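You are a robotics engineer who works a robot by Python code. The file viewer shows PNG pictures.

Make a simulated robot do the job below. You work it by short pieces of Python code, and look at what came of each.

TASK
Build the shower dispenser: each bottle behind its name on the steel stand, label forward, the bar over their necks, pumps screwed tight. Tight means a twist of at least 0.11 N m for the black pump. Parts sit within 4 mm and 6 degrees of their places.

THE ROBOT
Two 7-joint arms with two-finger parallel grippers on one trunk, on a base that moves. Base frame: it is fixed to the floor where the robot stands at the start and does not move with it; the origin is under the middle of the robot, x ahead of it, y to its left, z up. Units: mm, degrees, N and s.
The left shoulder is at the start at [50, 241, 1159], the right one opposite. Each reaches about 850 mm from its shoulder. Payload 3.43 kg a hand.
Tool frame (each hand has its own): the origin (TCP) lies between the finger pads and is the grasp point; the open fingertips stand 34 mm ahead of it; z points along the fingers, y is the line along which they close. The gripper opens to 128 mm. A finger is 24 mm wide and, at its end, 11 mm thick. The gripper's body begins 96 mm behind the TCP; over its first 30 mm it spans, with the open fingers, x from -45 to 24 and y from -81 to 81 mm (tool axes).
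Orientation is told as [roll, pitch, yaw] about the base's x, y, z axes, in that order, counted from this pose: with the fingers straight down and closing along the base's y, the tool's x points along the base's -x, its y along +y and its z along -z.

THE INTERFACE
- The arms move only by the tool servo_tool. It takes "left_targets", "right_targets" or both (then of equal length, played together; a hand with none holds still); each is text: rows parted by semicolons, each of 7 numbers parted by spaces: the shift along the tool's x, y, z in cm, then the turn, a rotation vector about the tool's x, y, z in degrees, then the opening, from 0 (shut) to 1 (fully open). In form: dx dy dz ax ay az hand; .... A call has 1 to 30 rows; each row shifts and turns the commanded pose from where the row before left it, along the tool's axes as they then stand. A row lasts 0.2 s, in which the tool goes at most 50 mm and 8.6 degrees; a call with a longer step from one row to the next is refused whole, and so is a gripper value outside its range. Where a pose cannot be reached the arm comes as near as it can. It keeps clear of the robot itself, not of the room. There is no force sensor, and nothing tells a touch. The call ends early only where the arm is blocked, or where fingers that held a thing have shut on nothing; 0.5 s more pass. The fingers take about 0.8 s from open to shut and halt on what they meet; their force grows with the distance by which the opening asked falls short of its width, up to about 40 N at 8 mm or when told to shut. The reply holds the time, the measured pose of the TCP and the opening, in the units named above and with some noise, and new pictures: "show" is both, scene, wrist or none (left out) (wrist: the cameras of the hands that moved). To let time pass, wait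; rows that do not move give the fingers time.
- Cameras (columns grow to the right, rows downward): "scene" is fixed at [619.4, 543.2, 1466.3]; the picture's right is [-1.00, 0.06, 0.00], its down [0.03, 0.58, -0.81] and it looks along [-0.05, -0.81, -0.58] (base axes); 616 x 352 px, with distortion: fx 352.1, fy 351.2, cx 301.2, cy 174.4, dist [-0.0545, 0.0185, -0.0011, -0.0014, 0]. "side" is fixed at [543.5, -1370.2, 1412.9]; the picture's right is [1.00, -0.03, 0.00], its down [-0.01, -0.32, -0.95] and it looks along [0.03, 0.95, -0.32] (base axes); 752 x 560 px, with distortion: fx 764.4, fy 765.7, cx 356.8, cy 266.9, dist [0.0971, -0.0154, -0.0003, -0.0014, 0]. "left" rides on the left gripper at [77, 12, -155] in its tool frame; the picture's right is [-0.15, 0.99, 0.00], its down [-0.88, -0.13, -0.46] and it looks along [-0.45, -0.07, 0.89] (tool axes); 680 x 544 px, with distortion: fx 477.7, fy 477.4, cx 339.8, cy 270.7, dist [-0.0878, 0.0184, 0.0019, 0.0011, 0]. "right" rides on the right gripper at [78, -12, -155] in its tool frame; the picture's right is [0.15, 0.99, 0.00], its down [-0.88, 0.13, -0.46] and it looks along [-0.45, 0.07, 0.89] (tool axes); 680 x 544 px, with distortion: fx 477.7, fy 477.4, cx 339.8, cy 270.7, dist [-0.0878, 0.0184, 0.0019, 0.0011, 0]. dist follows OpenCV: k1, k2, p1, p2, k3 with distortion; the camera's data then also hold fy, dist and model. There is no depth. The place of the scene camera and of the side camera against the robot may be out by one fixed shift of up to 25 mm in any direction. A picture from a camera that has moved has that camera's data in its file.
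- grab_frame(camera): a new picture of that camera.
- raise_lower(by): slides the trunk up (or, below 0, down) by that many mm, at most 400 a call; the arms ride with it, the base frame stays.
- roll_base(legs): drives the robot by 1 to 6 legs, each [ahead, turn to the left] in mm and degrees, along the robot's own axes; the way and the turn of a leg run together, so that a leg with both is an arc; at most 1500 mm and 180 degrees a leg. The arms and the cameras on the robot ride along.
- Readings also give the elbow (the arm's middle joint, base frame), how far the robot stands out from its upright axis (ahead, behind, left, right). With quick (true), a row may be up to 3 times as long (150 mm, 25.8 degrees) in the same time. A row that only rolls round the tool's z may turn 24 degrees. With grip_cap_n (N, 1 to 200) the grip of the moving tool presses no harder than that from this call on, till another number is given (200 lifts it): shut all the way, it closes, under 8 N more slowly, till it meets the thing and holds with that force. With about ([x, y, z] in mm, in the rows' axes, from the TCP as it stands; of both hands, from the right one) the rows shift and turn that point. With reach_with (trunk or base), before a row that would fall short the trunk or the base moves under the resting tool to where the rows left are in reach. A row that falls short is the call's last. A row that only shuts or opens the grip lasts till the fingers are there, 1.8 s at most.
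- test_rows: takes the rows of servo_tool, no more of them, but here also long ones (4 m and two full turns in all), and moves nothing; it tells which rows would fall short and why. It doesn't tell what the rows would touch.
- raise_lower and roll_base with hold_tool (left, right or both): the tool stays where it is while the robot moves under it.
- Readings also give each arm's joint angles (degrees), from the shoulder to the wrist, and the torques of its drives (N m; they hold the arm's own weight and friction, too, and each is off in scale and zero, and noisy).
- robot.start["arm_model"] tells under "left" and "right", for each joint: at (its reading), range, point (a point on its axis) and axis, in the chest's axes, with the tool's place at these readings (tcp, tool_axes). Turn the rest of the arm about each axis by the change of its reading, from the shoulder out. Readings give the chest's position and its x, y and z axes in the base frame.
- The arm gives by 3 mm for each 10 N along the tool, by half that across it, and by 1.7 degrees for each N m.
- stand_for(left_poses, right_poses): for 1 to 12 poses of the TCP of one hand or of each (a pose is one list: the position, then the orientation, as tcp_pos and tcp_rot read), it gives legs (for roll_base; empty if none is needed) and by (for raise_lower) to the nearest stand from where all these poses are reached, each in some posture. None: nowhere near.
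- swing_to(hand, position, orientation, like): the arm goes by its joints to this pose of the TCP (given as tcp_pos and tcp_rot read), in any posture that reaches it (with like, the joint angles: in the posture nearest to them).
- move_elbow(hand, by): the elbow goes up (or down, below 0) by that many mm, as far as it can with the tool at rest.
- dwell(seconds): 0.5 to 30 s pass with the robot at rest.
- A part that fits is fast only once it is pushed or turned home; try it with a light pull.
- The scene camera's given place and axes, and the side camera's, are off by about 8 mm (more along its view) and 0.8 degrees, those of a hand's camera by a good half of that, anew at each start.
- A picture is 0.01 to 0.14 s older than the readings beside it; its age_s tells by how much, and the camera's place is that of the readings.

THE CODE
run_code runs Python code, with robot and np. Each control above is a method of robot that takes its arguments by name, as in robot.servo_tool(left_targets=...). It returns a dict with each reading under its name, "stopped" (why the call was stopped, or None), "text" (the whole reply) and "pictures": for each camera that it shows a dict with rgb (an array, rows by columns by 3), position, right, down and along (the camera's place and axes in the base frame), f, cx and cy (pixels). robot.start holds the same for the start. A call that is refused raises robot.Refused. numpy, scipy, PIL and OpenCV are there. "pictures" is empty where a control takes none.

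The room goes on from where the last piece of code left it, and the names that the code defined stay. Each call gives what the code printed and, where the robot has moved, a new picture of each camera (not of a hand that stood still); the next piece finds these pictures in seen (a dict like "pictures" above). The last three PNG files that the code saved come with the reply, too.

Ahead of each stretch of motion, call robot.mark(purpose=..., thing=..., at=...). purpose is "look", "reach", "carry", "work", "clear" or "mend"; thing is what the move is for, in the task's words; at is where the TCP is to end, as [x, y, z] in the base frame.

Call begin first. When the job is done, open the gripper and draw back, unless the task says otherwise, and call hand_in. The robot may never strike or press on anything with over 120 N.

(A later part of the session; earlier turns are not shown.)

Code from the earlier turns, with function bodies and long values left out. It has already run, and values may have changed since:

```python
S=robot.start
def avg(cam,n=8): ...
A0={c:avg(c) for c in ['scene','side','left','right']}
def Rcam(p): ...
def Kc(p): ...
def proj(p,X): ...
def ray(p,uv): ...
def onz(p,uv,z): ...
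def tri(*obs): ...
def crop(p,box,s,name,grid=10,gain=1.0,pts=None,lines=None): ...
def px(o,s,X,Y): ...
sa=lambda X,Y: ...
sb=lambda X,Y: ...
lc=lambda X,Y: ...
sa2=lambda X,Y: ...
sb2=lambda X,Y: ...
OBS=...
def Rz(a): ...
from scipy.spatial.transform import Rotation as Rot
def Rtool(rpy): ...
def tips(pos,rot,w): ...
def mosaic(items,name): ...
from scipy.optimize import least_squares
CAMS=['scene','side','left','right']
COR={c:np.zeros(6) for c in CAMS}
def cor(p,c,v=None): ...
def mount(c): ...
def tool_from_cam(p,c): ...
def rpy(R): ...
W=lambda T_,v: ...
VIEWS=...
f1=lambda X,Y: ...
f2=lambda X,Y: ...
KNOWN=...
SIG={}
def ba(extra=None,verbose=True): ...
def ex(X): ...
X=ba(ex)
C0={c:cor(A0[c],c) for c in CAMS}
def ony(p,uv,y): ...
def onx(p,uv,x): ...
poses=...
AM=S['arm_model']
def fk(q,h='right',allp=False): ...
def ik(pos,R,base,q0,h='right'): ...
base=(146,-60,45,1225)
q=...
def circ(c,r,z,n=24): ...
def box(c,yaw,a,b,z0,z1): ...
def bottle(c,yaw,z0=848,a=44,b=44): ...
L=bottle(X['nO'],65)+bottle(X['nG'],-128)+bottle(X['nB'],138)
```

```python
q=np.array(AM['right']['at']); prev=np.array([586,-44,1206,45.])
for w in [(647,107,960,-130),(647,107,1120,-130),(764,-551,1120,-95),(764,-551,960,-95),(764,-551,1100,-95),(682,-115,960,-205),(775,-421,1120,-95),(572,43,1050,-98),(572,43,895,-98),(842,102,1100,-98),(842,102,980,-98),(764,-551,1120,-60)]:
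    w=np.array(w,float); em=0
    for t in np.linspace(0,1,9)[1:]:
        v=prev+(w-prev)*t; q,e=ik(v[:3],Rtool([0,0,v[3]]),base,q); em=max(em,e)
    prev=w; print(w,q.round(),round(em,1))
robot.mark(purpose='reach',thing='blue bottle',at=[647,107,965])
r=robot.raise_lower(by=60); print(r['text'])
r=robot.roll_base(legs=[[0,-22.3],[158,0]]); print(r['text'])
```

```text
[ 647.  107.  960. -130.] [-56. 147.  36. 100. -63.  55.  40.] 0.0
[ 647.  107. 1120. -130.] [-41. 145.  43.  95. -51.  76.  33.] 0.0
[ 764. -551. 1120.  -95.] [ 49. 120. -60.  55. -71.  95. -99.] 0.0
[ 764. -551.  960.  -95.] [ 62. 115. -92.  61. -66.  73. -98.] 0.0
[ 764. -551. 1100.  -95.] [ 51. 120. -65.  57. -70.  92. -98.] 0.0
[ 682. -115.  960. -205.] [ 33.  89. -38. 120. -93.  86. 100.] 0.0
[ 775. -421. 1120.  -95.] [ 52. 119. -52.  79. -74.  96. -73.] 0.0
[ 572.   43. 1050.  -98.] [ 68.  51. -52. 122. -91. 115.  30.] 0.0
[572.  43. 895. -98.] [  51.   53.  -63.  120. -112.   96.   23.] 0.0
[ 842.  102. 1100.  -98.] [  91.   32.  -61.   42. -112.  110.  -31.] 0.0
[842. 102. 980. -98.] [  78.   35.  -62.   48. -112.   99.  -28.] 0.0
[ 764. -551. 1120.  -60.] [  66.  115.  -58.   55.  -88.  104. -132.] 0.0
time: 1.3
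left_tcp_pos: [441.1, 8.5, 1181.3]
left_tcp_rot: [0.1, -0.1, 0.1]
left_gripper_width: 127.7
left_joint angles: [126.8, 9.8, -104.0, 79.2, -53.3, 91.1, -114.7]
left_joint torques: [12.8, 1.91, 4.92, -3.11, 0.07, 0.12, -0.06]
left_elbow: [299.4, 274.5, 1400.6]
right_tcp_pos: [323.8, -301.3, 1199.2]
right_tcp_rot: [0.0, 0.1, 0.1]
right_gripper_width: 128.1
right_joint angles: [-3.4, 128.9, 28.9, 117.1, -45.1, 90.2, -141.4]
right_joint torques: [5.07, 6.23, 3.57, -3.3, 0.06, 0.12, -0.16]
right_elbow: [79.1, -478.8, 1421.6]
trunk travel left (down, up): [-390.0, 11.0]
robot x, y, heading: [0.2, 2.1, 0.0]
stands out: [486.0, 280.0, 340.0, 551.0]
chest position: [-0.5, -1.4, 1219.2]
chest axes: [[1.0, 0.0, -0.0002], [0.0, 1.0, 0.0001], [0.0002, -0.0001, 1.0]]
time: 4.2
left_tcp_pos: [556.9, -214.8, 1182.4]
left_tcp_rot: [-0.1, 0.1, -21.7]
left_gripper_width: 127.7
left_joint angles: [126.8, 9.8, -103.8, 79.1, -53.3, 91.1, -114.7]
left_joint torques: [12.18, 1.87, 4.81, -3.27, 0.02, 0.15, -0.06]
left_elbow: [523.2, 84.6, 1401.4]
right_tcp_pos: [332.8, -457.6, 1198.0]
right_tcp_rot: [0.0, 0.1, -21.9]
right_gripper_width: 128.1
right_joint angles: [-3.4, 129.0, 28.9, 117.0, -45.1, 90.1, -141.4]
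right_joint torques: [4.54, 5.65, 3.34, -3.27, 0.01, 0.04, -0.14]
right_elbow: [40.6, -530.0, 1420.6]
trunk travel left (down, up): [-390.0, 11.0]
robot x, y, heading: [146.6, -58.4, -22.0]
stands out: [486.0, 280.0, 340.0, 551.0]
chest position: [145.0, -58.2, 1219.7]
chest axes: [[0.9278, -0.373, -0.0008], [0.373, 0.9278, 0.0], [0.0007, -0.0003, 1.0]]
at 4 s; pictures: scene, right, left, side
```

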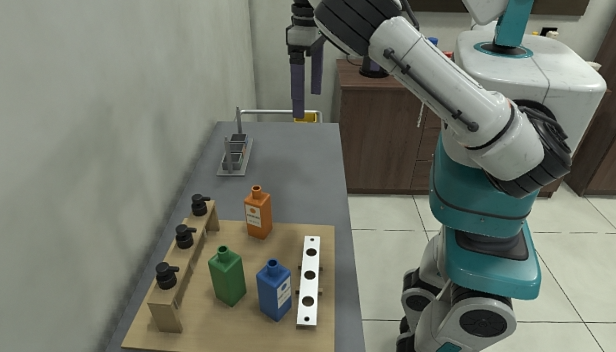

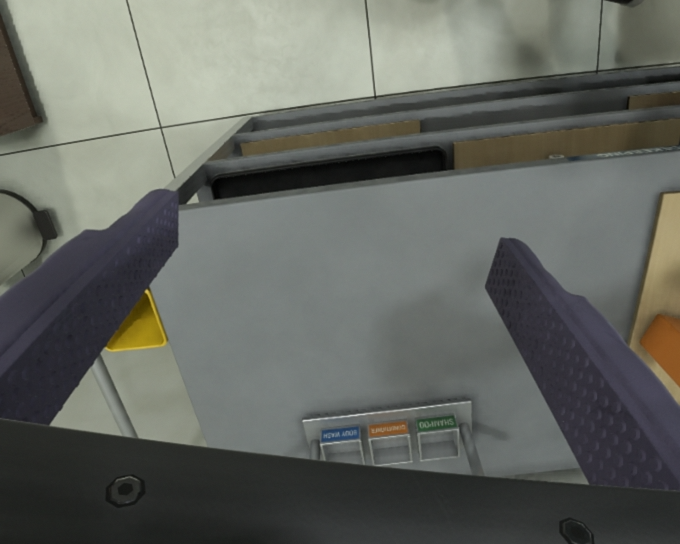

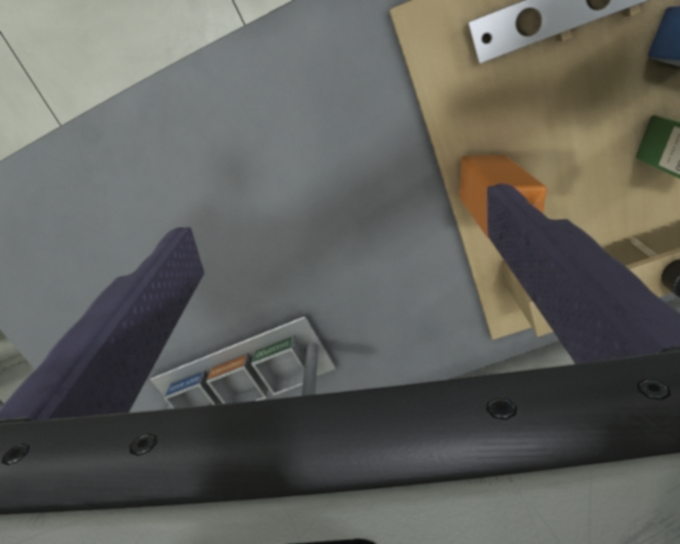

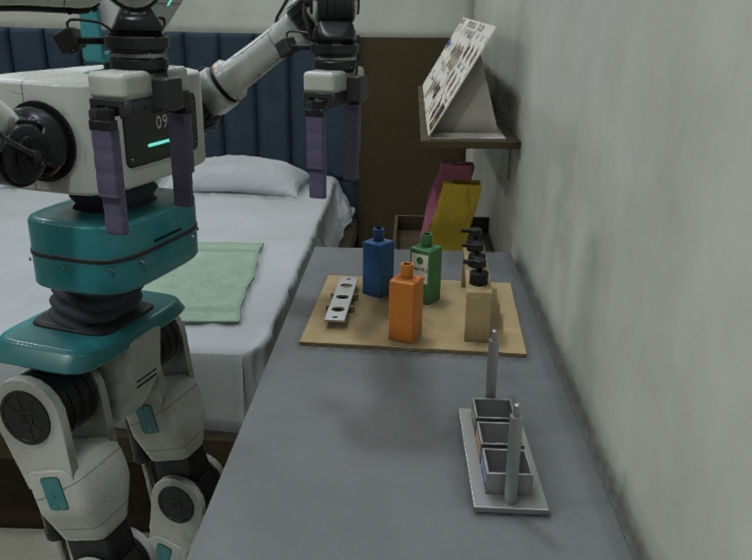

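```python
A1={c:avg(c,6) for c in CAMS}
for c in['left','right']:
    t=tool_from_cam(A1[c],c); print(t[0],rpy(t[1]))
pts=np.array(list(X.values()))
crop(A1['right'],(290,385,500,485),7,'a.png',gain=1.4,pts=proj(cor(A1['right'],'right'),pts))
crop(A1['left'],(135,305,355,420),6,'b.png',gain=1.4,pts=proj(cor(A1['left'],'left'),pts))
crop(A1['left'],(380,0,680,350),3,'c.png',gain=1.2,grid=20,pts=proj(cor(A1['left'],'left'),pts))
```

```text
[ 558.64949309 -216.03141148 1183.76631028] [ -0.06878718  -0.11244258 -21.87325212]
[ 332.4088353  -457.04494665 1199.0739692 ] [  0.03281477   0.0982314  -21.81726772]
at 4 s; pictures: a.png, b.png, c.png
```

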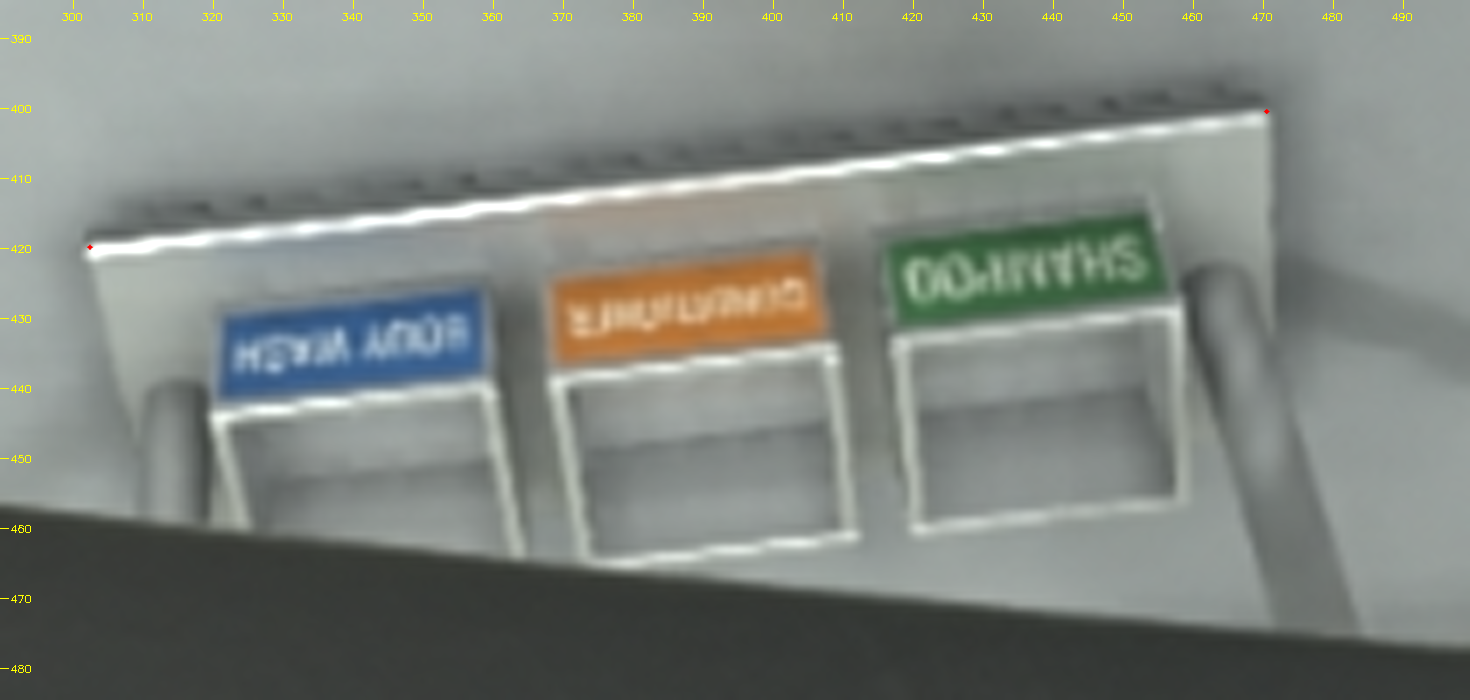

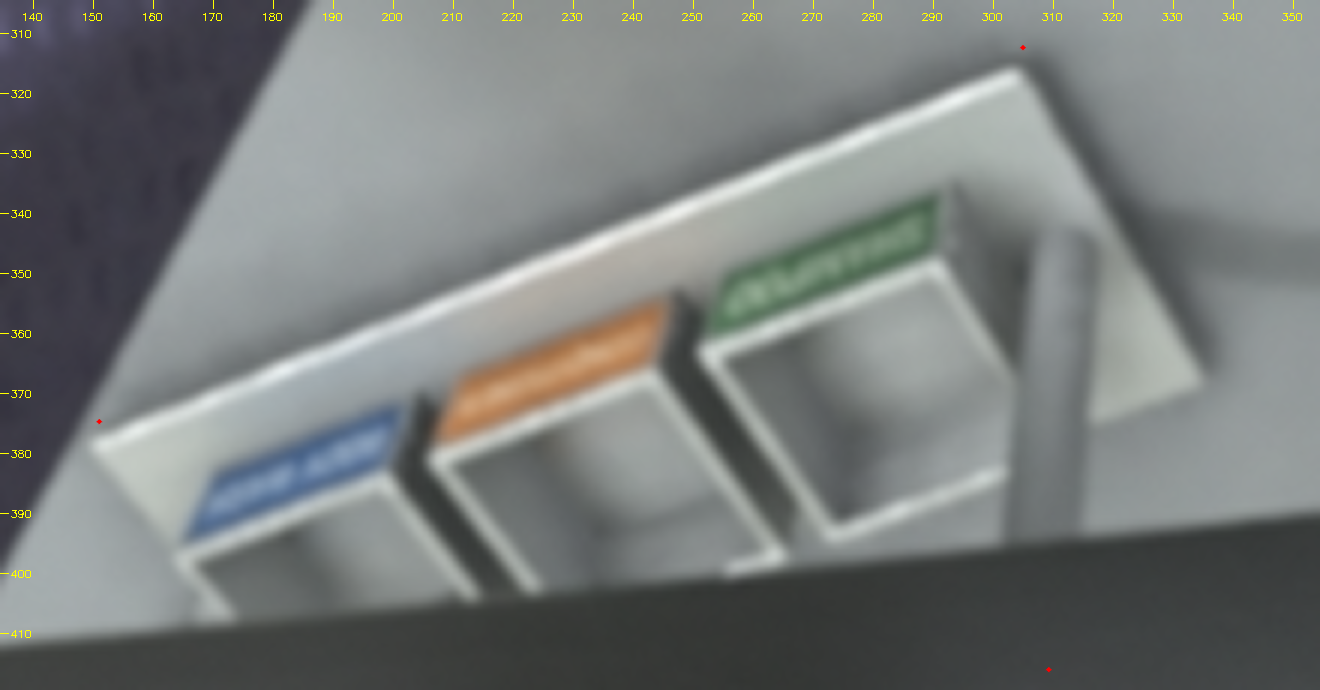

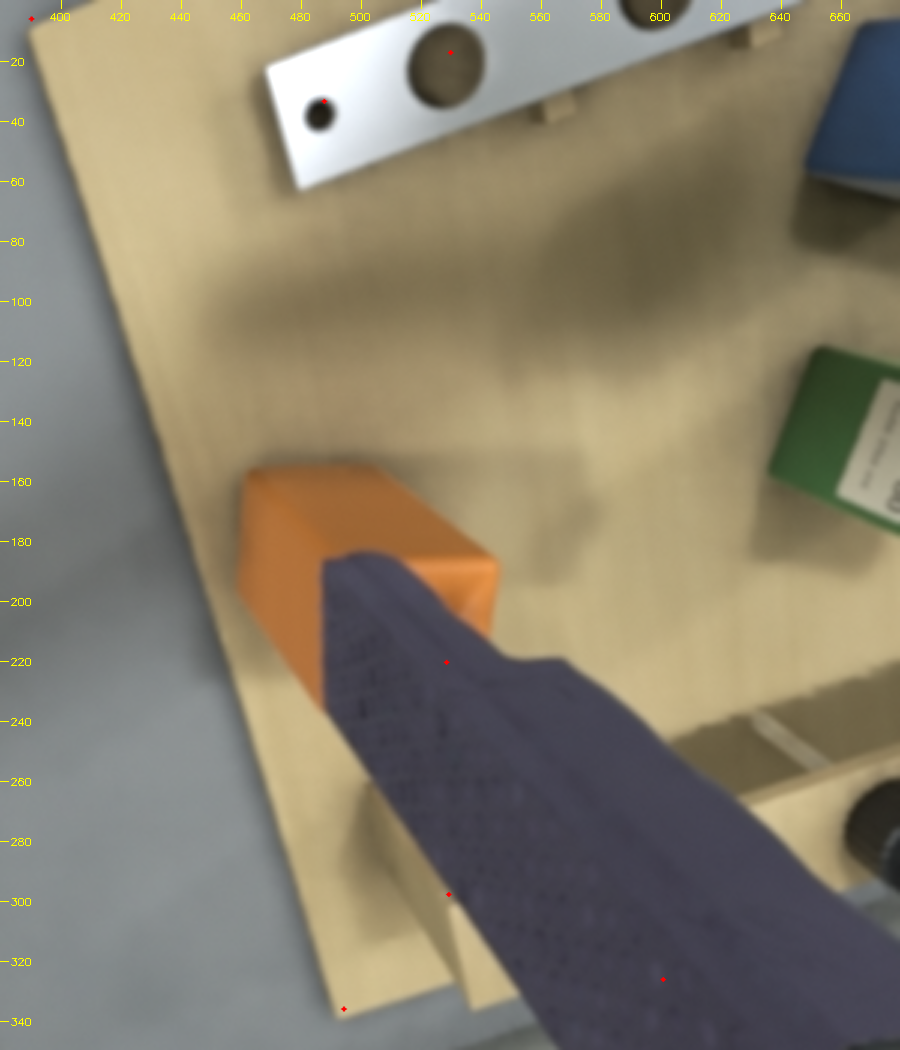

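```python
VIEWS['r1']=('right',A1['right']); VIEWS['l1']=('left',A1['left'])
def add(v,o,s,d):
    for k,(a,b) in d.items(): OBS.setdefault(k,{})[v]=px(o,s,a,b)
add('r1',(290,385),7,dict(Gfp=(1177,310),Gfm=(899,343),Gbm=(917,531),Gbp=(1184,497),Ofp=(833,349),Ofm=(556,380),Obp=(853,536),Bfp=(489,386),Bfm=(217,417),smp=(1269,117),smm=(87,253)))
add('l1',(135,305),6,dict(Gfp=(937,263),Gfm=(704,352),Gbm=(834,535),Ofp=(653,372),Ofm=(433,461),Obp=(782,555),Bfp=(382,480),Bfm=(180,561),smp=(1020,72),smm=(92,447),spp=(1205,381)))
add('l1',(380,0),3,dict(bmm=(29,32),h0=(320,115),h1=(446,65),bpm=(338,1019)))
add('side',(445,320),7,dict(Gfp=(197,550),Gbp=(455,558),Gfm=(225,681),Ofp=(232,715),Ofm=(261,863),Bfp=(267,903),Bbp=(553,911),Bfm=(301,1071),Bbm=(614,1080)))
add('scene',(205,95),9,dict(spp=(103,714)))
VC={}
def cv_(v): 
    c,p=VIEWS[v]; return cor(p,c,COR[c]+VC.get(v,0))
def ba(extra=None,verbose=True):
    keys=[k for k in OBS if len(OBS[k])>=2]
    wv=[v for v in VIEWS if VIEWS[v][0] in('left','right')]
    X0=[tri(*[(cv_(v),uv) for v,uv in OBS[k].items()])[0] for k in keys]
    x0=np.concatenate([COR[c] for c in CAMS]+[VC.get(v,np.zeros(6)) for v in wv]+X0); n0=24+6*len(wv)
    KS={v:[k for k in keys if v in OBS[k]] for v in VIEWS}
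    def res(x,lab=None):
        C={c:x[6*i:6*i+6] for i,c in enumerate(CAMS)}; X=dict(zip(keys,x[n0:].reshape(-1,3)))
        D={v:x[24+6*i:30+6*i] for i,v in enumerate(wv)}
        r=[]
        for v,(c,p) in VIEWS.items():
            ks=KS[v]
            if ks:
                e=proj(cor(p,c,C[c]+D.get(v,0)),[X[k] for k in ks])-np.array([OBS[k][v] for k in ks])
                sg=np.array([SIG.get((k,v),0.5 if c in('scene','side') else 0.7) for k in ks])[:,None]
                r.append((e/sg).ravel())
                if lab is not None: lab+=[(v,k,ee.round(1)) for k,ee in zip(ks,e)]
        for v in set(k[0] for k in KNOWN):
            kk=[k for k in KNOWN if k[0]==v]; c,p=VIEWS[v]
            e=proj(cor(p,c,C[c]),[k[1] for k in kk])-np.array([k[2] for k in kk]); r.append((e/np.array([k[3] for k in kk])[:,None]).ravel())
            if lab is not None: lab+=[(v,'known',ee.round(1)) for ee in e]
        for c in CAMS:
            r.append(C[c]/(np.array([15,15,20,.8,.8,.8]) if c in('scene','side') else np.array([4,4,8,.45,.45,.45])))
        for v in wv: r.append(D[v]/np.array([.8,.8,.8,.1,.1,.1]))
        if extra: r.append(np.array(extra(X)))
        return np.concatenate(r)
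    s=least_squares(res,x0,loss='soft_l1',f_scale=2,max_nfev=15)
    for i,c in enumerate(CAMS): COR[c]=s.x[6*i:6*i+6]
    for i,v in enumerate(wv): VC[v]=s.x[24+6*i:30+6*i]
    sd=np.sqrt(np.diag(np.linalg.inv(s.jac.T@s.jac)))
    X=dict(zip(keys,s.x[n0:].reshape(-1,3)))
    lab=[];res(s.x,lab)
    for i,c in enumerate(CAMS): print(c,COR[c].round(2),sd[6*i:6*i+6].round(2))
    for v in wv: print(v,VC[v].round(2))
    for i,k in enumerate(keys):
        if verbose is True or k in verbose: print(k,X[k].round(1),sd[n0+3*i:n0+3+3*i].round(1))
    print('cost',s.cost,[l for l in lab if np.abs(l[2]).max()>1.2])
    return X
def ex(X):
    r=[]
    for g in (['nO','nG','nB'],['h0','h1','h2','h3','h4'],['bmm','bpm','bpp','bmp'],['p0','p1','p2'],['rmm','rmp'],['postp','postm'],['smp','smm','spp','spm'],[a+b+c for a in 'GOB' for b in 'fb' for c in 'pm']):
        z=np.array([X[k][2] for k in g if k in X]); r+=list((z-z.mean())/0.2)
    return r
X=ba(ex)
def fitstand(X):
    ks=[a+b+c for a in 'GOB' for b in 'fb' for c in 'pm' if a+b+c in X]
    def f(v):
        return np.concatenate([ (np.r_[v[:2],0]+Rz(v[2])@[(1 if k[1]=='b' else -1)*v[3]/2,{'G':1,'O':0,'B':-1}[k[0]]*v[5]+(1 if k[2]=='p' else -1)*v[4]/2,0]-X[k])[:2] for k in ks])
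    s=least_squares(f,[770,-486,-5,53,53,65]); print('stand',s.x.round(2),np.abs(s.fun).max().round(2)); return s.x
ST=fitstand(X)
r=robot.roll_base(legs=[[0,67]]); print(r['text'])
```

```text
scene [ -7.24 -20.41   1.75   0.08   0.7    0.46] [2.6  2.43 3.78 0.18 0.18 0.17]
side [ 3.   -1.03 -6.08 -0.44  0.27 -0.21] [3.45 2.32 5.8  0.1  0.13 0.12]
left [ 0.2   2.41 -2.96  0.43  0.   -0.2 ] [0.89 0.85 0.54 0.23 0.22 0.11]
right [ 1.11 -4.69 13.42 -0.04 -0.07 -0.12] [0.77 0.63 0.48 0.18 0.2  0.11]
left [-0.29  0.58 -0.25 -0.07 -0.04 -0.02]
right [ 0.11 -0.04 -0.11 -0.01  0.   -0.02]
r1 [-0.05  0.02 -0.04 -0.01 -0.    0.01]
l1 [-0.05 -0.64 -0.31  0.1   0.01 -0.01]
nO [ 682.4 -115.3  989.9] [1.7 1.9 1. ]
nG [739.6  68.  989.9] [1.8 1.9 1. ]
nB [646.9 107.8 989.9] [1.5 1.8 1. ]
h0 [557.1 -61.  867.7] [1.1 1.1 1.3]
h1 [562.7 -21.5 867.7] [1.1 1.2 1.3]
h2 [572.2  43.1 867.7] [1.2 1.3 1.3]
h3 [581.6 108.2 867.7] [1.3 1.5 1.3]
h4 [587.6 147.2 867.7] [1.3 1.6 1.3]
bmm [ 493.4 -125.8  847.3] [1.  1.  1.5]
bpm [ 886.1 -183.3  847.3] [2.6 1.6 1.5]
bpp [937.7 169.2 847.3] [2.8 2.4 1.5]
bmp [544.5 228.3 847.3] [1.3 2.1 1.5]
p0 [813.1 -92.  988.8] [2.2 2.1 1.2]
p1 [828.3   6.1 988.9] [2.2 2.  1.2]
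p2 [843.  102.8 988.8] [2.3 2.1 1.2]
rmm [ 786.1 -134.4  941.5] [2.1 2.2 1.5]
rmp [827.4 148.6 941.3] [2.2 2.2 1.5]
postp [ 780.3 -381.7  978.7] [2.3 2.5 1.4]
postm [ 762.4 -592.8  978.6] [2.6 2.7 1.5]
smp [ 737.6 -370.   848.3] [2.1 1.4 1.7]
smm [ 718.1 -602.4  848.3] [2.3 2.1 1.7]
Gfp [ 752.7 -396.1  878.7] [2.2 1.5 1.6]
Gfm [ 748.3 -448.9  878.7] [2.2 1.6 1.6]
Gbm [ 800.6 -453.   878.7] [2.6 1.7 1.6]
Gbp [ 805.  -400.4  878.7] [2.5 1.8 1.6]
Ofp [ 747.3 -461.3  878.7] [2.2 1.7 1.6]
Ofm [ 742.9 -514.4  878.8] [2.3 1.8 1.6]
Obp [ 799.5 -465.6  878.7] [2.6 1.8 1.6]
Bfp [ 741.5 -527.2  878.7] [2.3 1.8 1.6]
Bfm [ 737.3 -579.7  878.8] [2.4 2.  1.6]
spp [ 824.8 -377.3  848.3] [2.7 1.7 1.7]
cost 25.166121364058473 [('side', 'rmp', array([ 0.4, -2.4]))]
stand [ 771.17 -490.06   -4.77   52.46   52.98   65.72] 0.25
time: 7.5
left_tcp_pos: [452.9, 253.9, 1183.8]
left_tcp_rot: [0.0, 0.0, 44.3]
left_gripper_width: 127.7
left_joint angles: [126.8, 9.9, -103.8, 79.2, -53.4, 91.1, -114.7]
left_joint torques: [12.71, 1.3, 4.65, -3.1, -0.02, 0.07, 0.0]
left_elbow: [167.1, 347.8, 1400.2]
right_tcp_pos: [586.1, -49.4, 1198.3]
right_tcp_rot: [0.1, 0.0, 44.2]
right_gripper_width: 128.1
right_joint angles: [-3.5, 129.0, 29.0, 117.0, -45.1, 90.1, -141.4]
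right_joint torques: [5.18, 5.45, 3.27, -2.9, -0.06, -0.04, -0.12]
right_elbow: [535.2, -345.2, 1418.6]
trunk travel left (down, up): [-390.0, 11.0]
robot x, y, heading: [144.1, -59.7, 44.2]
stands out: [485.0, 280.0, 340.0, 551.0]
chest position: [144.6, -58.1, 1219.7]
chest axes: [[0.717, 0.6971, 0.0001], [-0.6971, 0.717, 0.0002], [0.0001, -0.0002, 1.0]]
at 8 s; pictures: scene, right, left, side
```

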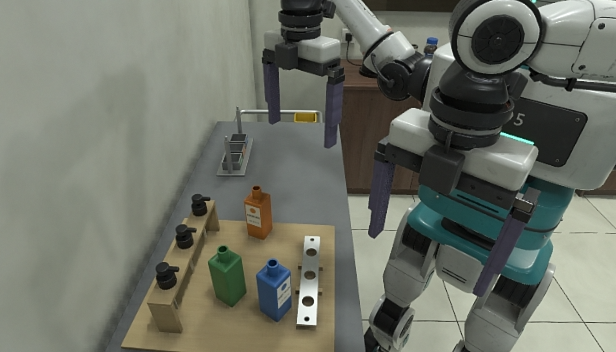

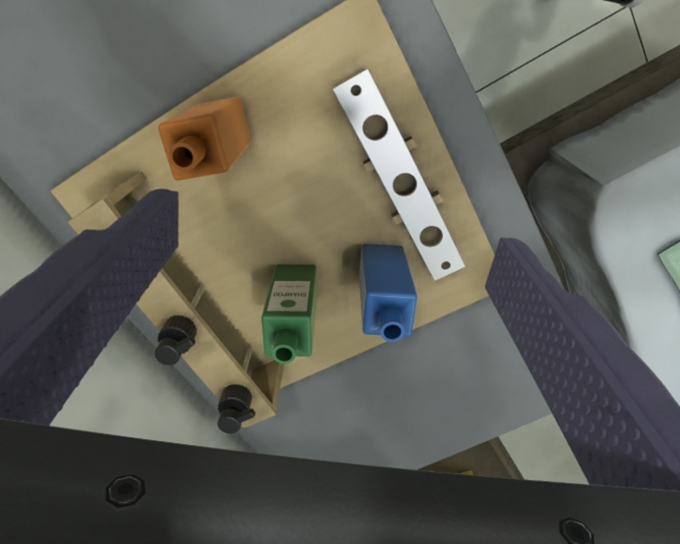

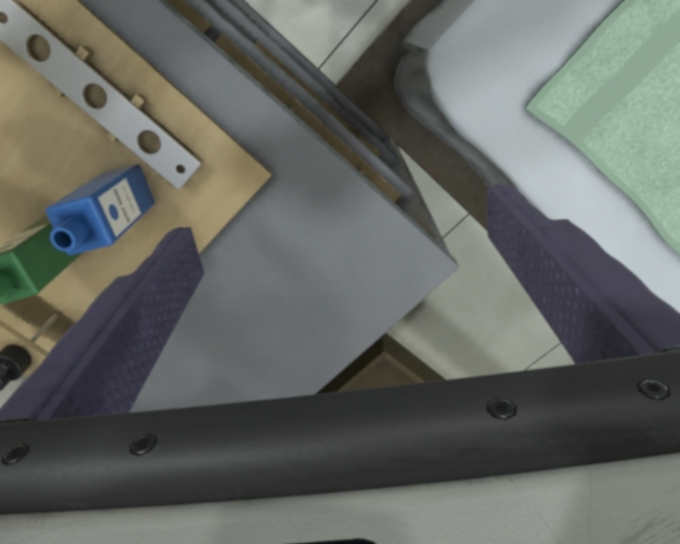

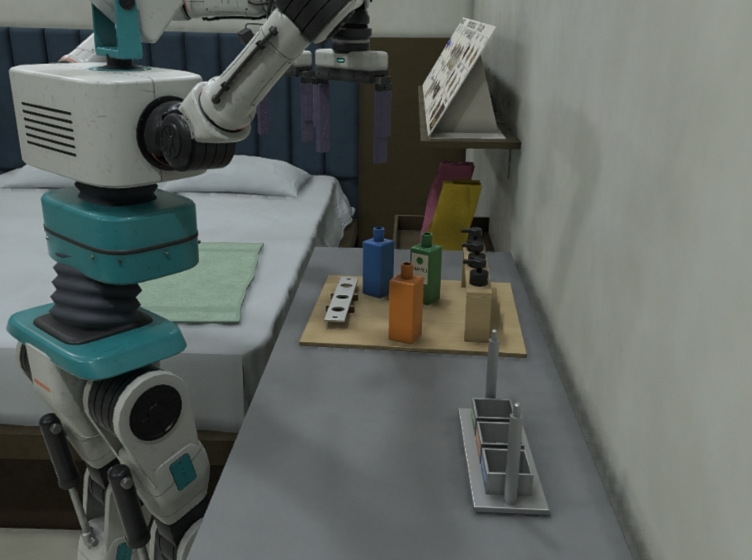

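```python
LAST=r
A2={c:avg(c,6) for c in CAMS}
VIEWS['r2']=('right',A2['right']); VIEWS['l2']=('left',A2['left'])
pts=np.array(list(X.values()))
crop(A2['right'],(240,200,480,380),6,'a.png',gain=1.3)
crop(A2['right'],(130,50,420,200),5,'b.png',gain=1.3)
mosaic([(A2['left'],(0,0,290,280),3,dict(gain=1.3,grid=20)),(A2['right'],(140,290,290,440),6,dict(gain=1.7))],'c.png')
```

```text
at 8 s; pictures: a.png, b.png, c.png
```

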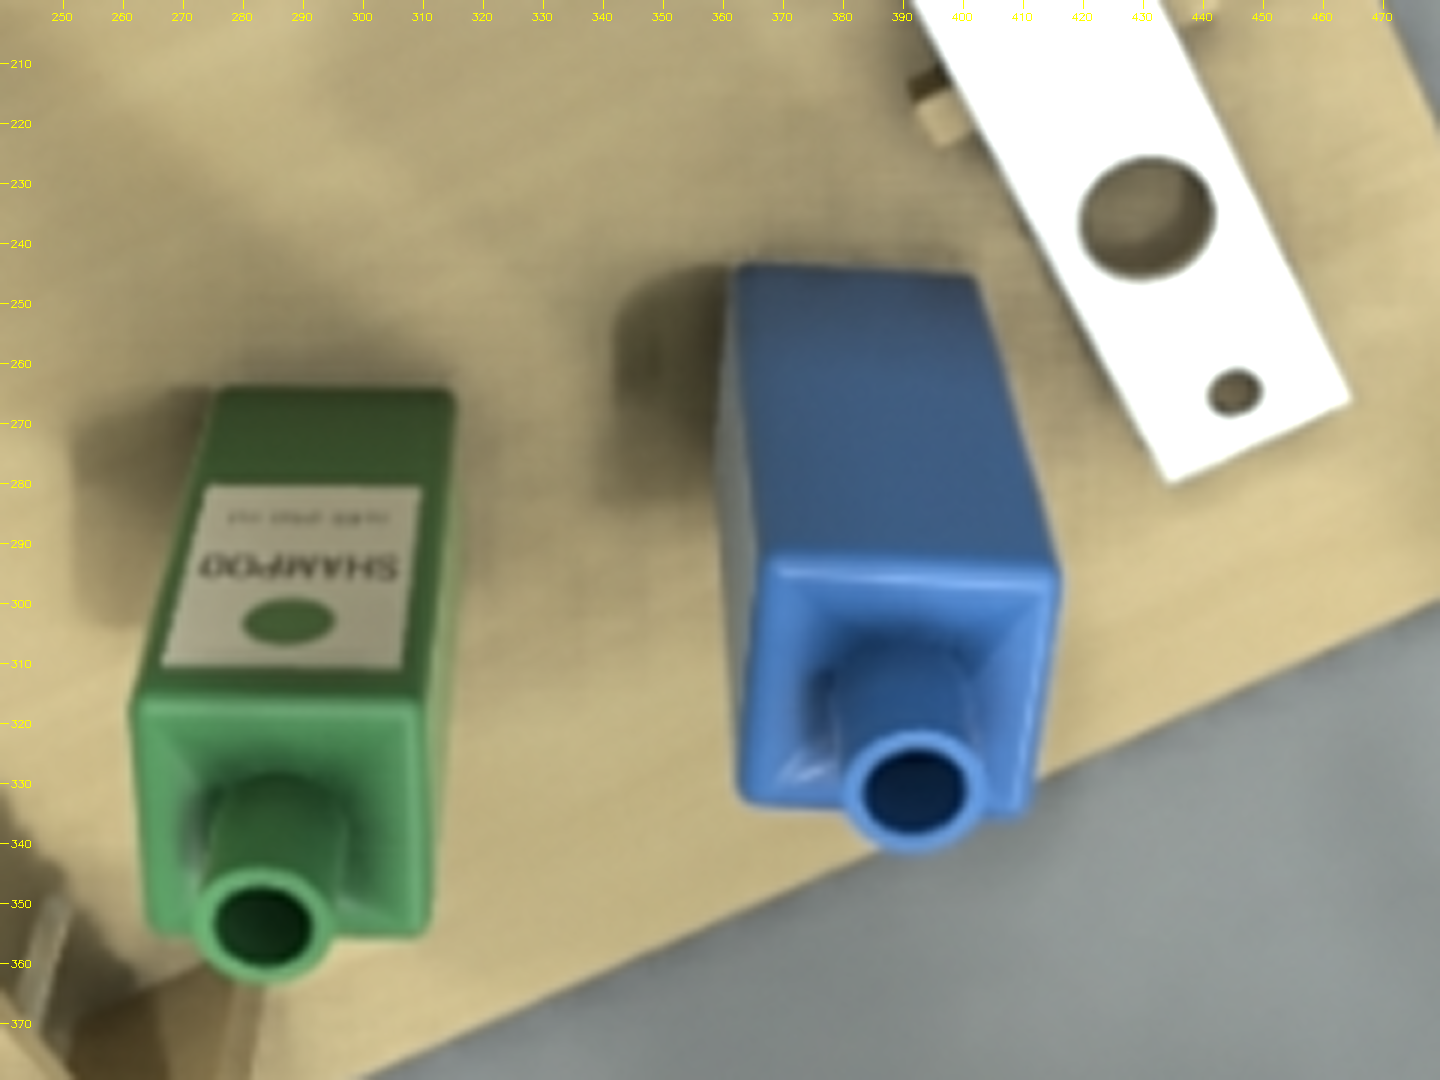

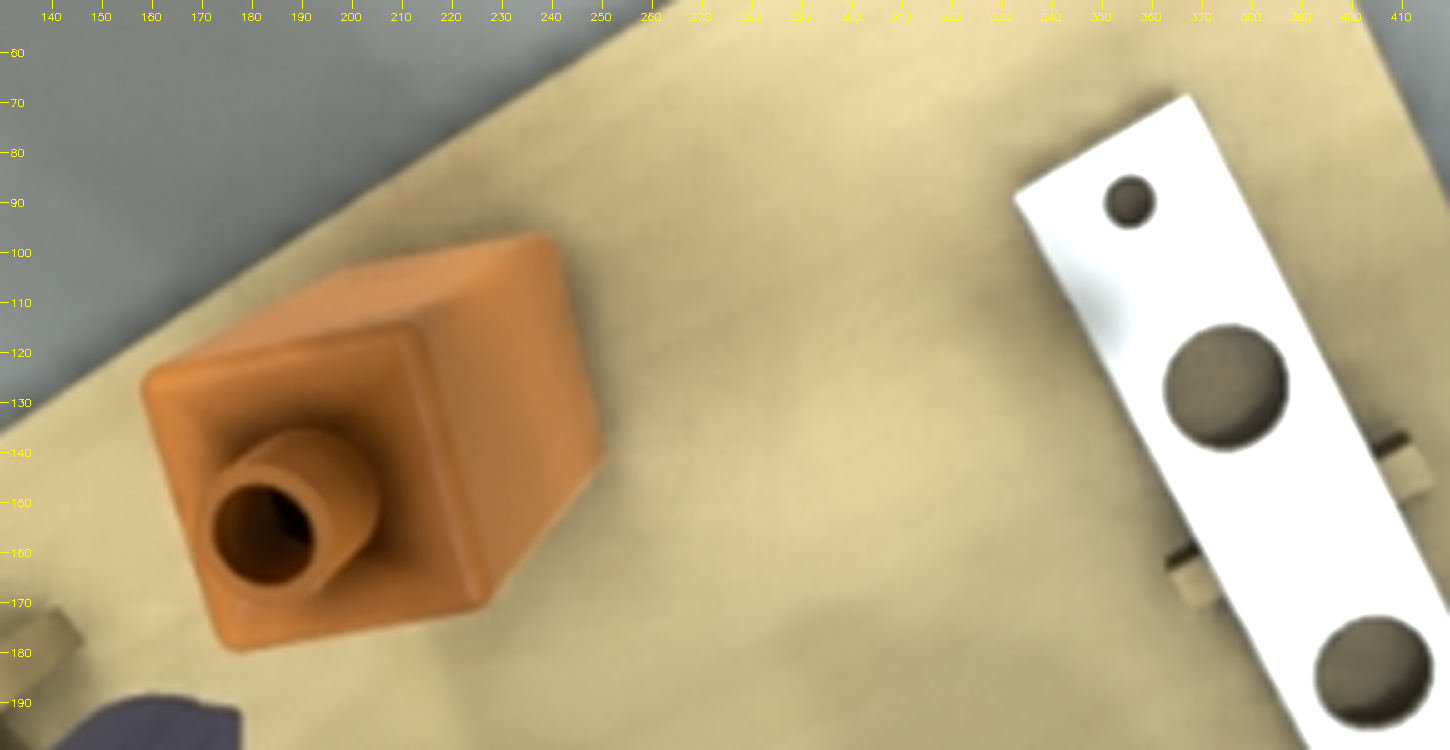

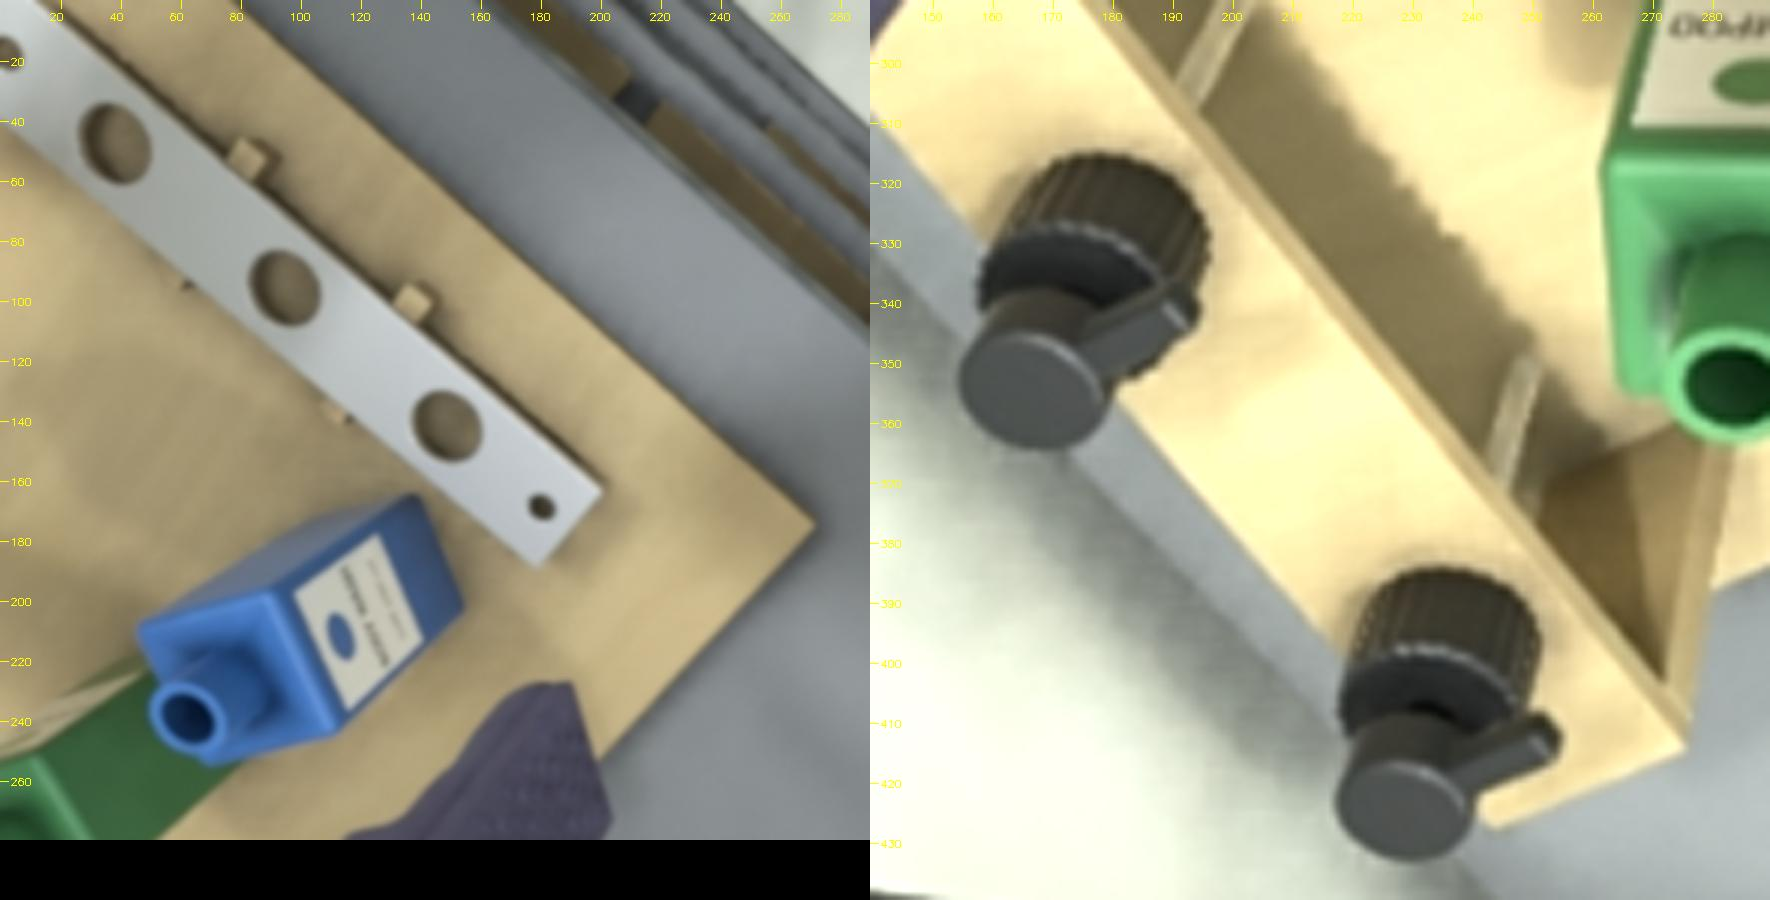

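```python
add('r2',(240,200),6,dict(nG=(263,927),nB=(915,791),h3=(1147,218),h4=(1235,392)))
add('r2',(130,50),5,dict(nO=(263,534),h0=(1129,201),h1=(1226,387),h2=(1373,673)))
add('r2',(140,290),6,dict(p1=(1032-870,391),p2=(1405-870,810),rmp=(1686-870,748)))
OBS['bpm']['r2']=(50.5,190.5)
add('l2',(0,0),3,dict(h1=(115,143),h2=(285,288),h3=(447,426),h4=(541,507),bmp=(816,523),nB=(188,715)))
del OBS['rmp']['side']
X=ba(ex); ST=fitstand(X)
v=cv_('r2')
def edge(o,s,a,b,z):
    A=onz(v,px(o,s,*a),z);B=onz(v,px(o,s,*b),z); d=B-A; return A,B,np.degrees(np.arctan2(d[1],d[0])),np.linalg.norm(d)
def dist(e,c): 
    d=(e[1]-e[0])[:2]; d/=np.linalg.norm(d); w=(c-e[0])[:2]; return d[0]*w[1]-d[1]*w[0]
for n,o,s,a,b,z in [('nG',(240,200),6,(222,385),(447,387),848),('nG',(240,200),6,(162,666),(401,668),955),('nG',(240,200),6,(160,937),(420,938),964),('nG',(240,200),6,(130,715),(143,920),962),
 ('nB',(240,200),6,(740,262),(968,274),848),('nB',(240,200),6,(755,807),(1020,820),964),('nB',(240,200),6,(1062,580),(1034,800),962),
 ('nO',(130,50),5,(140,390),(220,640),962),('nO',(130,50),5,(245,653),(480,610),962),('nO',(130,50),5,(556,245),(604,440),848),('nO',(130,50),5,(345,269),(535,233),848)]:
    e=edge(o,s,a,b,z); print(n,round(e[2],1),round(e[2]%90,1),round(dist(e,X[n]),1))
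print('bar w',edge((130,50),5,(1014,196),(1189,93),867.7)[2:],'hole',edge((130,50),5,(1163,387),(1289,387),867.7)[3],'small',edge((130,50),5,(1103,201),(1156,201),867.7)[3])
print('neck',edge((240,200),6,(843,791),(987,791),990)[3],edge((240,200),6,(863,791),(967,791),990)[3])
print('head',edge((140,290),6,(1335-870,805),(1475-870,815),989)[3],'collar',edge((140,290),6,(1355-870,635),(1542-870,645),945)[3])
```

```text
scene [ -8.32 -18.3    0.1    0.2    0.76   0.39] [2.25 1.93 2.53 0.14 0.16 0.15]
side [ 3.42 -2.04 -6.06 -0.49  0.25 -0.21] [2.87 2.23 4.16 0.09 0.11 0.11]
left [ 0.07  2.46 -3.02  0.44  0.04 -0.21] [0.69 0.67 0.52 0.17 0.17 0.1 ]
right [ 1.25 -4.41 13.31  0.04 -0.11 -0.1 ] [0.61 0.54 0.46 0.15 0.16 0.1 ]
left [-0.19  0.51 -0.27 -0.06 -0.03 -0.03]
right [ 0.21  0.08 -0.16 -0.03  0.01 -0.04]
r1 [ 0.12  0.23 -0.11 -0.05  0.03 -0.  ]
l1 [-0.04 -0.62 -0.29  0.1   0.01 -0.01]
r2 [-0.24 -0.69 -0.23  0.1  -0.05  0.04]
l2 [ 0.09  0.1  -0.12 -0.    0.01  0.01]
nO [ 682.6 -114.3  989.5] [1.  0.9 0.9]
nG [739.7  70.  989.5] [1.2 1.1 0.9]
nB [646.8 109.3 989.6] [0.9 0.9 0.9]
h0 [557.2 -60.8 867.3] [0.9 0.8 1.1]
h1 [562.8 -21.3 867.2] [0.9 0.8 1.1]
h2 [572.3  43.7 867.2] [0.9 0.9 1.1]
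h3 [581.8 108.7 867.2] [1.  1.  1.1]
h4 [587.7 148.  867.2] [1.  1.  1.1]
bmm [ 493.4 -125.7  846.9] [0.8 0.8 1.2]
bpm [ 886.3 -182.8  846.9] [1.8 1.3 1.2]
bpp [937.7 170.4 846.9] [2.  1.8 1.2]
bmp [544.4 228.7 847. ] [1.  1.2 1.2]
p0 [813.4 -91.  988.3] [1.6 1.8 1. ]
p1 [828.5   6.5 988.3] [1.5 1.2 1. ]
p2 [842.9 104.6 988.2] [1.5 1.3 1. ]
rmm [ 786.2 -134.1  942.8] [1.5 1.8 1.1]
rmp [827.7 151.8 942.9] [1.6 1.4 1.2]
postp [ 780.5 -381.5  978.9] [1.7 2.3 1.2]
postm [ 762.7 -592.6  978.8] [1.9 2.4 1.2]
smp [ 737.6 -369.9  848.3] [1.6 1.2 1.3]
smm [ 718.3 -602.2  848.3] [1.7 1.7 1.3]
Gfp [ 752.9 -395.9  878.8] [1.6 1.3 1.2]
Gfm [ 748.5 -448.7  878.8] [1.6 1.4 1.2]
Gbm [ 800.8 -452.8  878.8] [1.9 1.5 1.2]
Gbp [ 805.1 -400.3  878.8] [1.8 1.6 1.2]
Ofp [ 747.5 -461.1  878.7] [1.6 1.4 1.2]
Ofm [ 743.1 -514.2  878.8] [1.7 1.5 1.2]
Obp [ 799.6 -465.4  878.8] [1.9 1.5 1.2]
Bfp [ 741.7 -527.   878.8] [1.7 1.5 1.2]
Bfm [ 737.5 -579.4  878.8] [1.7 1.7 1.2]
spp [ 825.  -377.1  848.3] [2.  1.5 1.3]
cost 20.719155677583103 []
stand [ 771.32 -489.85   -4.76   52.43   52.95   65.69] 0.24
nG 142.2 52.2 -21.5
nG 142.3 52.3 -24.7
nG 142.8 52.8 21.6
nG 51.3 51.3 23.1
nB 139.5 49.5 -21.4
nB 139.3 49.3 21.9
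nB 50.6 50.6 -23.4
nO 62.5 62.5 22.8
nO 152.3 62.3 23.5
nO 62.5 62.5 -22.8
nO 151.9 61.9 -23.4
bar w (np.float64(172.28148384358357), np.float64(37.431546795502605)) hole 24.49363341700679 small 9.99247430772121
neck 21.230566308154785 15.332760238325877
head 23.609126063753944 collar 34.09554769090188
at 8 s; pictures: none, as the robot has not moved
```

```python
vt=cor(A2['right'],'right',VC['r2']); t=tool_from_cam(vt,'right'); print(t[0],rpy(t[1]),tool_from_cam(A2['right'],'right')[0])
CMD=np.r_[(t[0]+np.array(LAST['right_tcp_pos']))/2,44.2,128.]
def dense(w,rad):
    w=[np.array(a,float) for a in w]; out=[w[0]]
    for i in range(1,len(w)-1):
        a,b,c=w[i-1],w[i],w[i+1]; la=np.linalg.norm((a-b)[:3]); lc_=np.linalg.norm((c-b)[:3])
        rr=rad[i-1] if hasattr(rad,'__len__') else rad
        fa=min(rr/max(la,1e-6),.5 if i>1 else .9); fc=min(rr/max(lc_,1e-6),.5 if i<len(w)-2 else .9)
        p=b+(a-b)*fa; q=b+(c-b)*fc
        for t in np.linspace(0,1,15): out.append((1-t)**2*p+2*t*(1-t)*b+t*t*q)
    out.append(w[-1]); return np.array(out)
def plan(wps,v=42,wz=16,rad=40,start=None,ramp=1.5):
    D=dense([CMD if start is None else start]+list(wps),rad); d=np.diff(D,axis=0)
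    c=np.maximum.reduce([np.linalg.norm(d[:,:3],axis=1)/v,np.abs(d[:,3])/wz,np.full(len(d),1e-6)]); s=np.r_[0,np.cumsum(c)]
    n=int(np.ceil(s[-1]+ramp)); k=np.arange(n)+.5
    sp=np.minimum(1,np.minimum(k,n-k)/max(ramp,1e-3)); u=np.cumsum(sp)/sp.sum()*s[-1]
    return np.array([np.interp(u,s,D[:,j]) for j in range(5)]).T
def rows(Pn,start=None):
    prev=CMD if start is None else start; out=[]
    for p in Pn:
        d=Rtool([0,0,prev[3]]).T@(p[:3]-prev[:3])/10
        out.append('%.4f %.4f %.4f 0 0 %.4f %.4f'%(*d,-(p[3]-prev[3]),np.clip(p[4]/128,0,1))); prev=p
    return '; '.join(out)
LOG=[]
def rep(r):
    print('t',r['time'],'stop',r['stopped'],'cmd',CMD.round(1),'pos',r['right_tcp_pos'],r['right_tcp_rot'],'w',r['right_gripper_width'],'\n   q',r['right_joint angles'],'tq',r['right_joint torques'],'chest z',r['chest position'][2])
def run(Pn,quiet=False,**kw):
    global CMD,LAST
    Pn=np.atleast_2d(np.array(Pn,float))
    for i in range(0,len(Pn),30):
        seg=Pn[i:i+30]; r=robot.servo_tool(right_targets=rows(seg),**kw); CMD=seg[-1].copy(); LAST=r; LOG.append((CMD.copy(),{k:v for k,v in r.items() if k!='pictures'}))
        if not quiet: rep(r)
        if r['stopped']: print(r['text']); raise RuntimeError('stopped')
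    return r
def go(wps,v=42,wz=16,rad=40,ramp=1.5,**kw): return run(plan(wps,v,wz,rad,ramp=ramp),**kw)
def grip(w,**kw): return run([np.r_[CMD[:4],w]],**kw)
def test(wps): print(robot.test_rows(right_targets=rows(np.array(wps,float)))['text'])
def pocket(k): return (np.r_[ST[:2],0]+Rz(ST[2])@[0,{'G':1,'O':0,'B':-1}[k]*ST[5],0])[:2]
b=X['nB'][:2]; pk=pocket('B'); print(pk)
test([[*b,1060,-130.5,76],[*b,960,-130.5,76],[*b,1130,-130.5,76],[700,-300,1130,-110,76],[*pk,1130,-94.8,76],[*pk,962,-94.8,76]])
```

```text
[ 584.61775416  -48.81655616 1199.50116188] [-3.14921028e-02 -1.76292289e-02  4.42655317e+01] [ 584.91926489  -47.8016585  1199.75357711]
[ 765.86674467 -555.31335361]
right hand would fall short: row 4 (row 4: joint 6 at its end (1 is at the shoulder); short by 142.0 mm and 7.0 degrees; another posture of the arm reaches the last pose; with reach_with the robot looks for a place from which the rows are in reach)
at 8 s; pictures: scene, side
```

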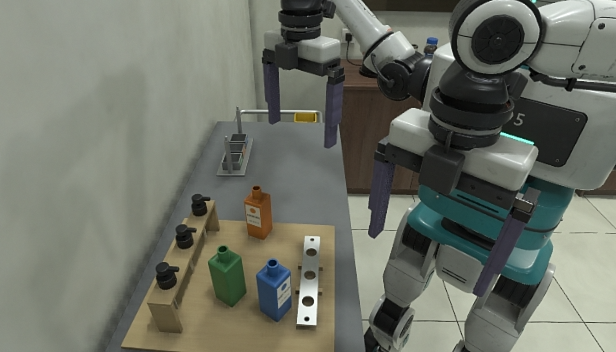

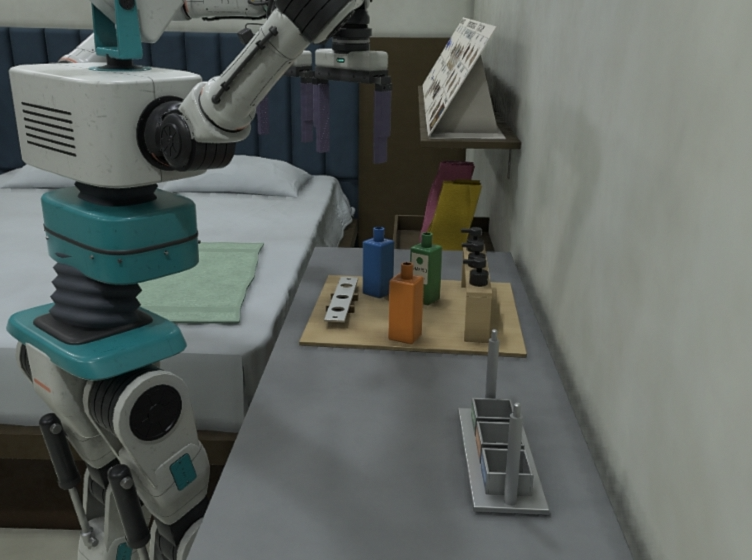

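```python
pre=[[*b,1060,-130.5,76],[*b,960,-130.5,76]]
for name,mid in {'far':[[*b,1120,-130.5,76],[780,-150,1120,-110,76],[*pk,1110,-94.8,76]],
 'straight':[[*b,1120,-130.5,76],[*pk,1110,-94.8,76]],
 'low':[[*b,1015,-130.5,76],[600,-110,1015,-120,76],[680,-540,1015,-94.8,76],[*pk,1015,-94.8,76]],
 'over,down':[[*b,1120,-130.5,76],[700,-150,1120,-120,76],[690,-350,1030,-110,76],[690,-540,1015,-94.8,76],[*pk,1015,-94.8,76]],
 }.items():
    print(name); test(pre+mid+[[*pk,962,-94.8,76]])
```

```text
far
right hand would fall short: row 5 (row 5: joint 6 at its end (1 is at the shoulder); short by 335.0 mm and 13.0 degrees; another posture of the arm reaches the last pose; with reach_with the robot looks for a place from which the rows are in reach)
straight
right hand would fall short: row 4, 5 (row 4: joint 6 at its end (1 is at the shoulder); short by 395.0 mm and 21.0 degrees; another posture of the arm reaches the last pose; with reach_with the robot looks for a place from which the rows are in reach)
low
every row is in reach
over,down
every row is in reach
at 8 s; pictures: scene, side
```

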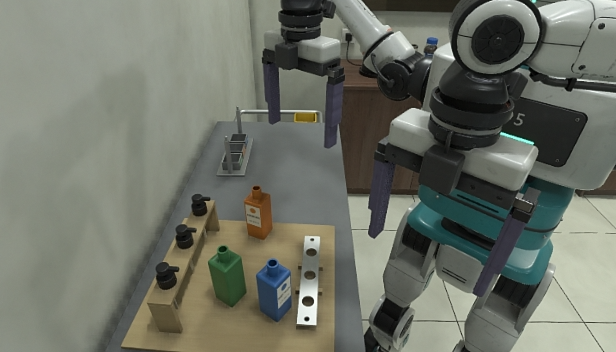

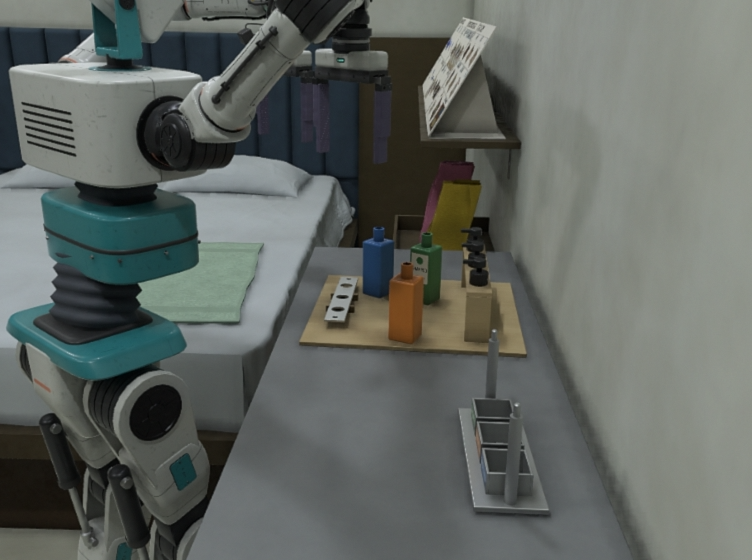

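```python
robot.mark(purpose='reach',thing='blue bottle (body wash)',at=[*b,962])
wp=[[*b,1065,-130.5,76],[*b,962,-130.5,76]]
try: go(wp,wz=16,rad=30)
except robot.Refused as e:
    print('refused',e); go(wp,wz=8.4,rad=30)
print(LAST['right_elbow'])
```

```text
refused row 2 steps farther than a row can; nothing moved
t 13.4 stop stopped in row 25 (right hand): the arm was blocked; the commanded pose is now the measured one cmd [ 646.8  109.3  962.  -130.5   76. ] pos [654.0, 118.5, 995.0] [4.5, 1.1, -130.6] w 76.0 
   q [-56.2, 147.9, 43.4, 97.2, -66.5, 65.2, 43.3] tq [9.39, 2.15, 2.64, -1.3, 0.4, -0.41, -0.1] chest z 1219.8
time: 13.4
left_tcp_pos: [452.9, 254.6, 1183.0]
left_tcp_rot: [-0.1, -0.1, 44.3]
left_gripper_width: 127.7
left_joint angles: [126.8, 9.9, -103.8, 79.3, -53.4, 91.0, -114.6]
left_joint torques: [11.82, 2.27, 4.44, -3.07, -0.09, 0.05, -0.01]
left_elbow: [170.1, 347.0, 1398.4]
right_tcp_pos: [654.0, 118.5, 995.0]
right_tcp_rot: [4.5, 1.1, -130.6]
right_gripper_width: 76.0
right_joint angles: [-56.2, 147.9, 43.4, 97.2, -66.5, 65.2, 43.3]
right_joint torques: [9.39, 2.15, 2.64, -1.3, 0.4, -0.41, -0.1]
right_elbow: [624.8, -143.7, 1357.3]
right joints allow a turn about the tool's z of: [130.0, -210.0]
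trunk travel left (down, up): [-392.0, 9.0]
robot x, y, heading: [144.0, -59.7, 44.2]
stands out: [583.0, 280.0, 340.0, 468.0]
chest position: [145.1, -59.2, 1219.8]
chest axes: [[0.7168, 0.6973, 0.0005], [-0.6973, 0.7168, -0.0002], [-0.0005, -0.0002, 1.0]]
stopped in row 25 (right hand): the arm was blocked; the commanded pose is now the measured one
Traceback (most recent call last):
  File "code19", line 6, in <module>
    print('refused',e); go(wp,wz=8.4,rad=30)
                        ~~^^^^^^^^^^^^^^^^^^
  File "code17", line 36, in go
    def go(wps,v=42,wz=16,rad=40,ramp=1.5,**kw): return run(plan(wps,v,wz,rad,ramp=ramp),**kw)
                                                        ~~~^^^^^^^^^^^^^^^^^^^^^^^^^^^^^^^^^^^
  File "code17", line 34, in run
    if r['stopped']: print(r['text']); raise RuntimeError('stopped')
                                       ^^^^^^^^^^^^^^^^^^^^^^^^^^^^^
RuntimeError: stopped
at 13 s; pictures: scene, right, side
```

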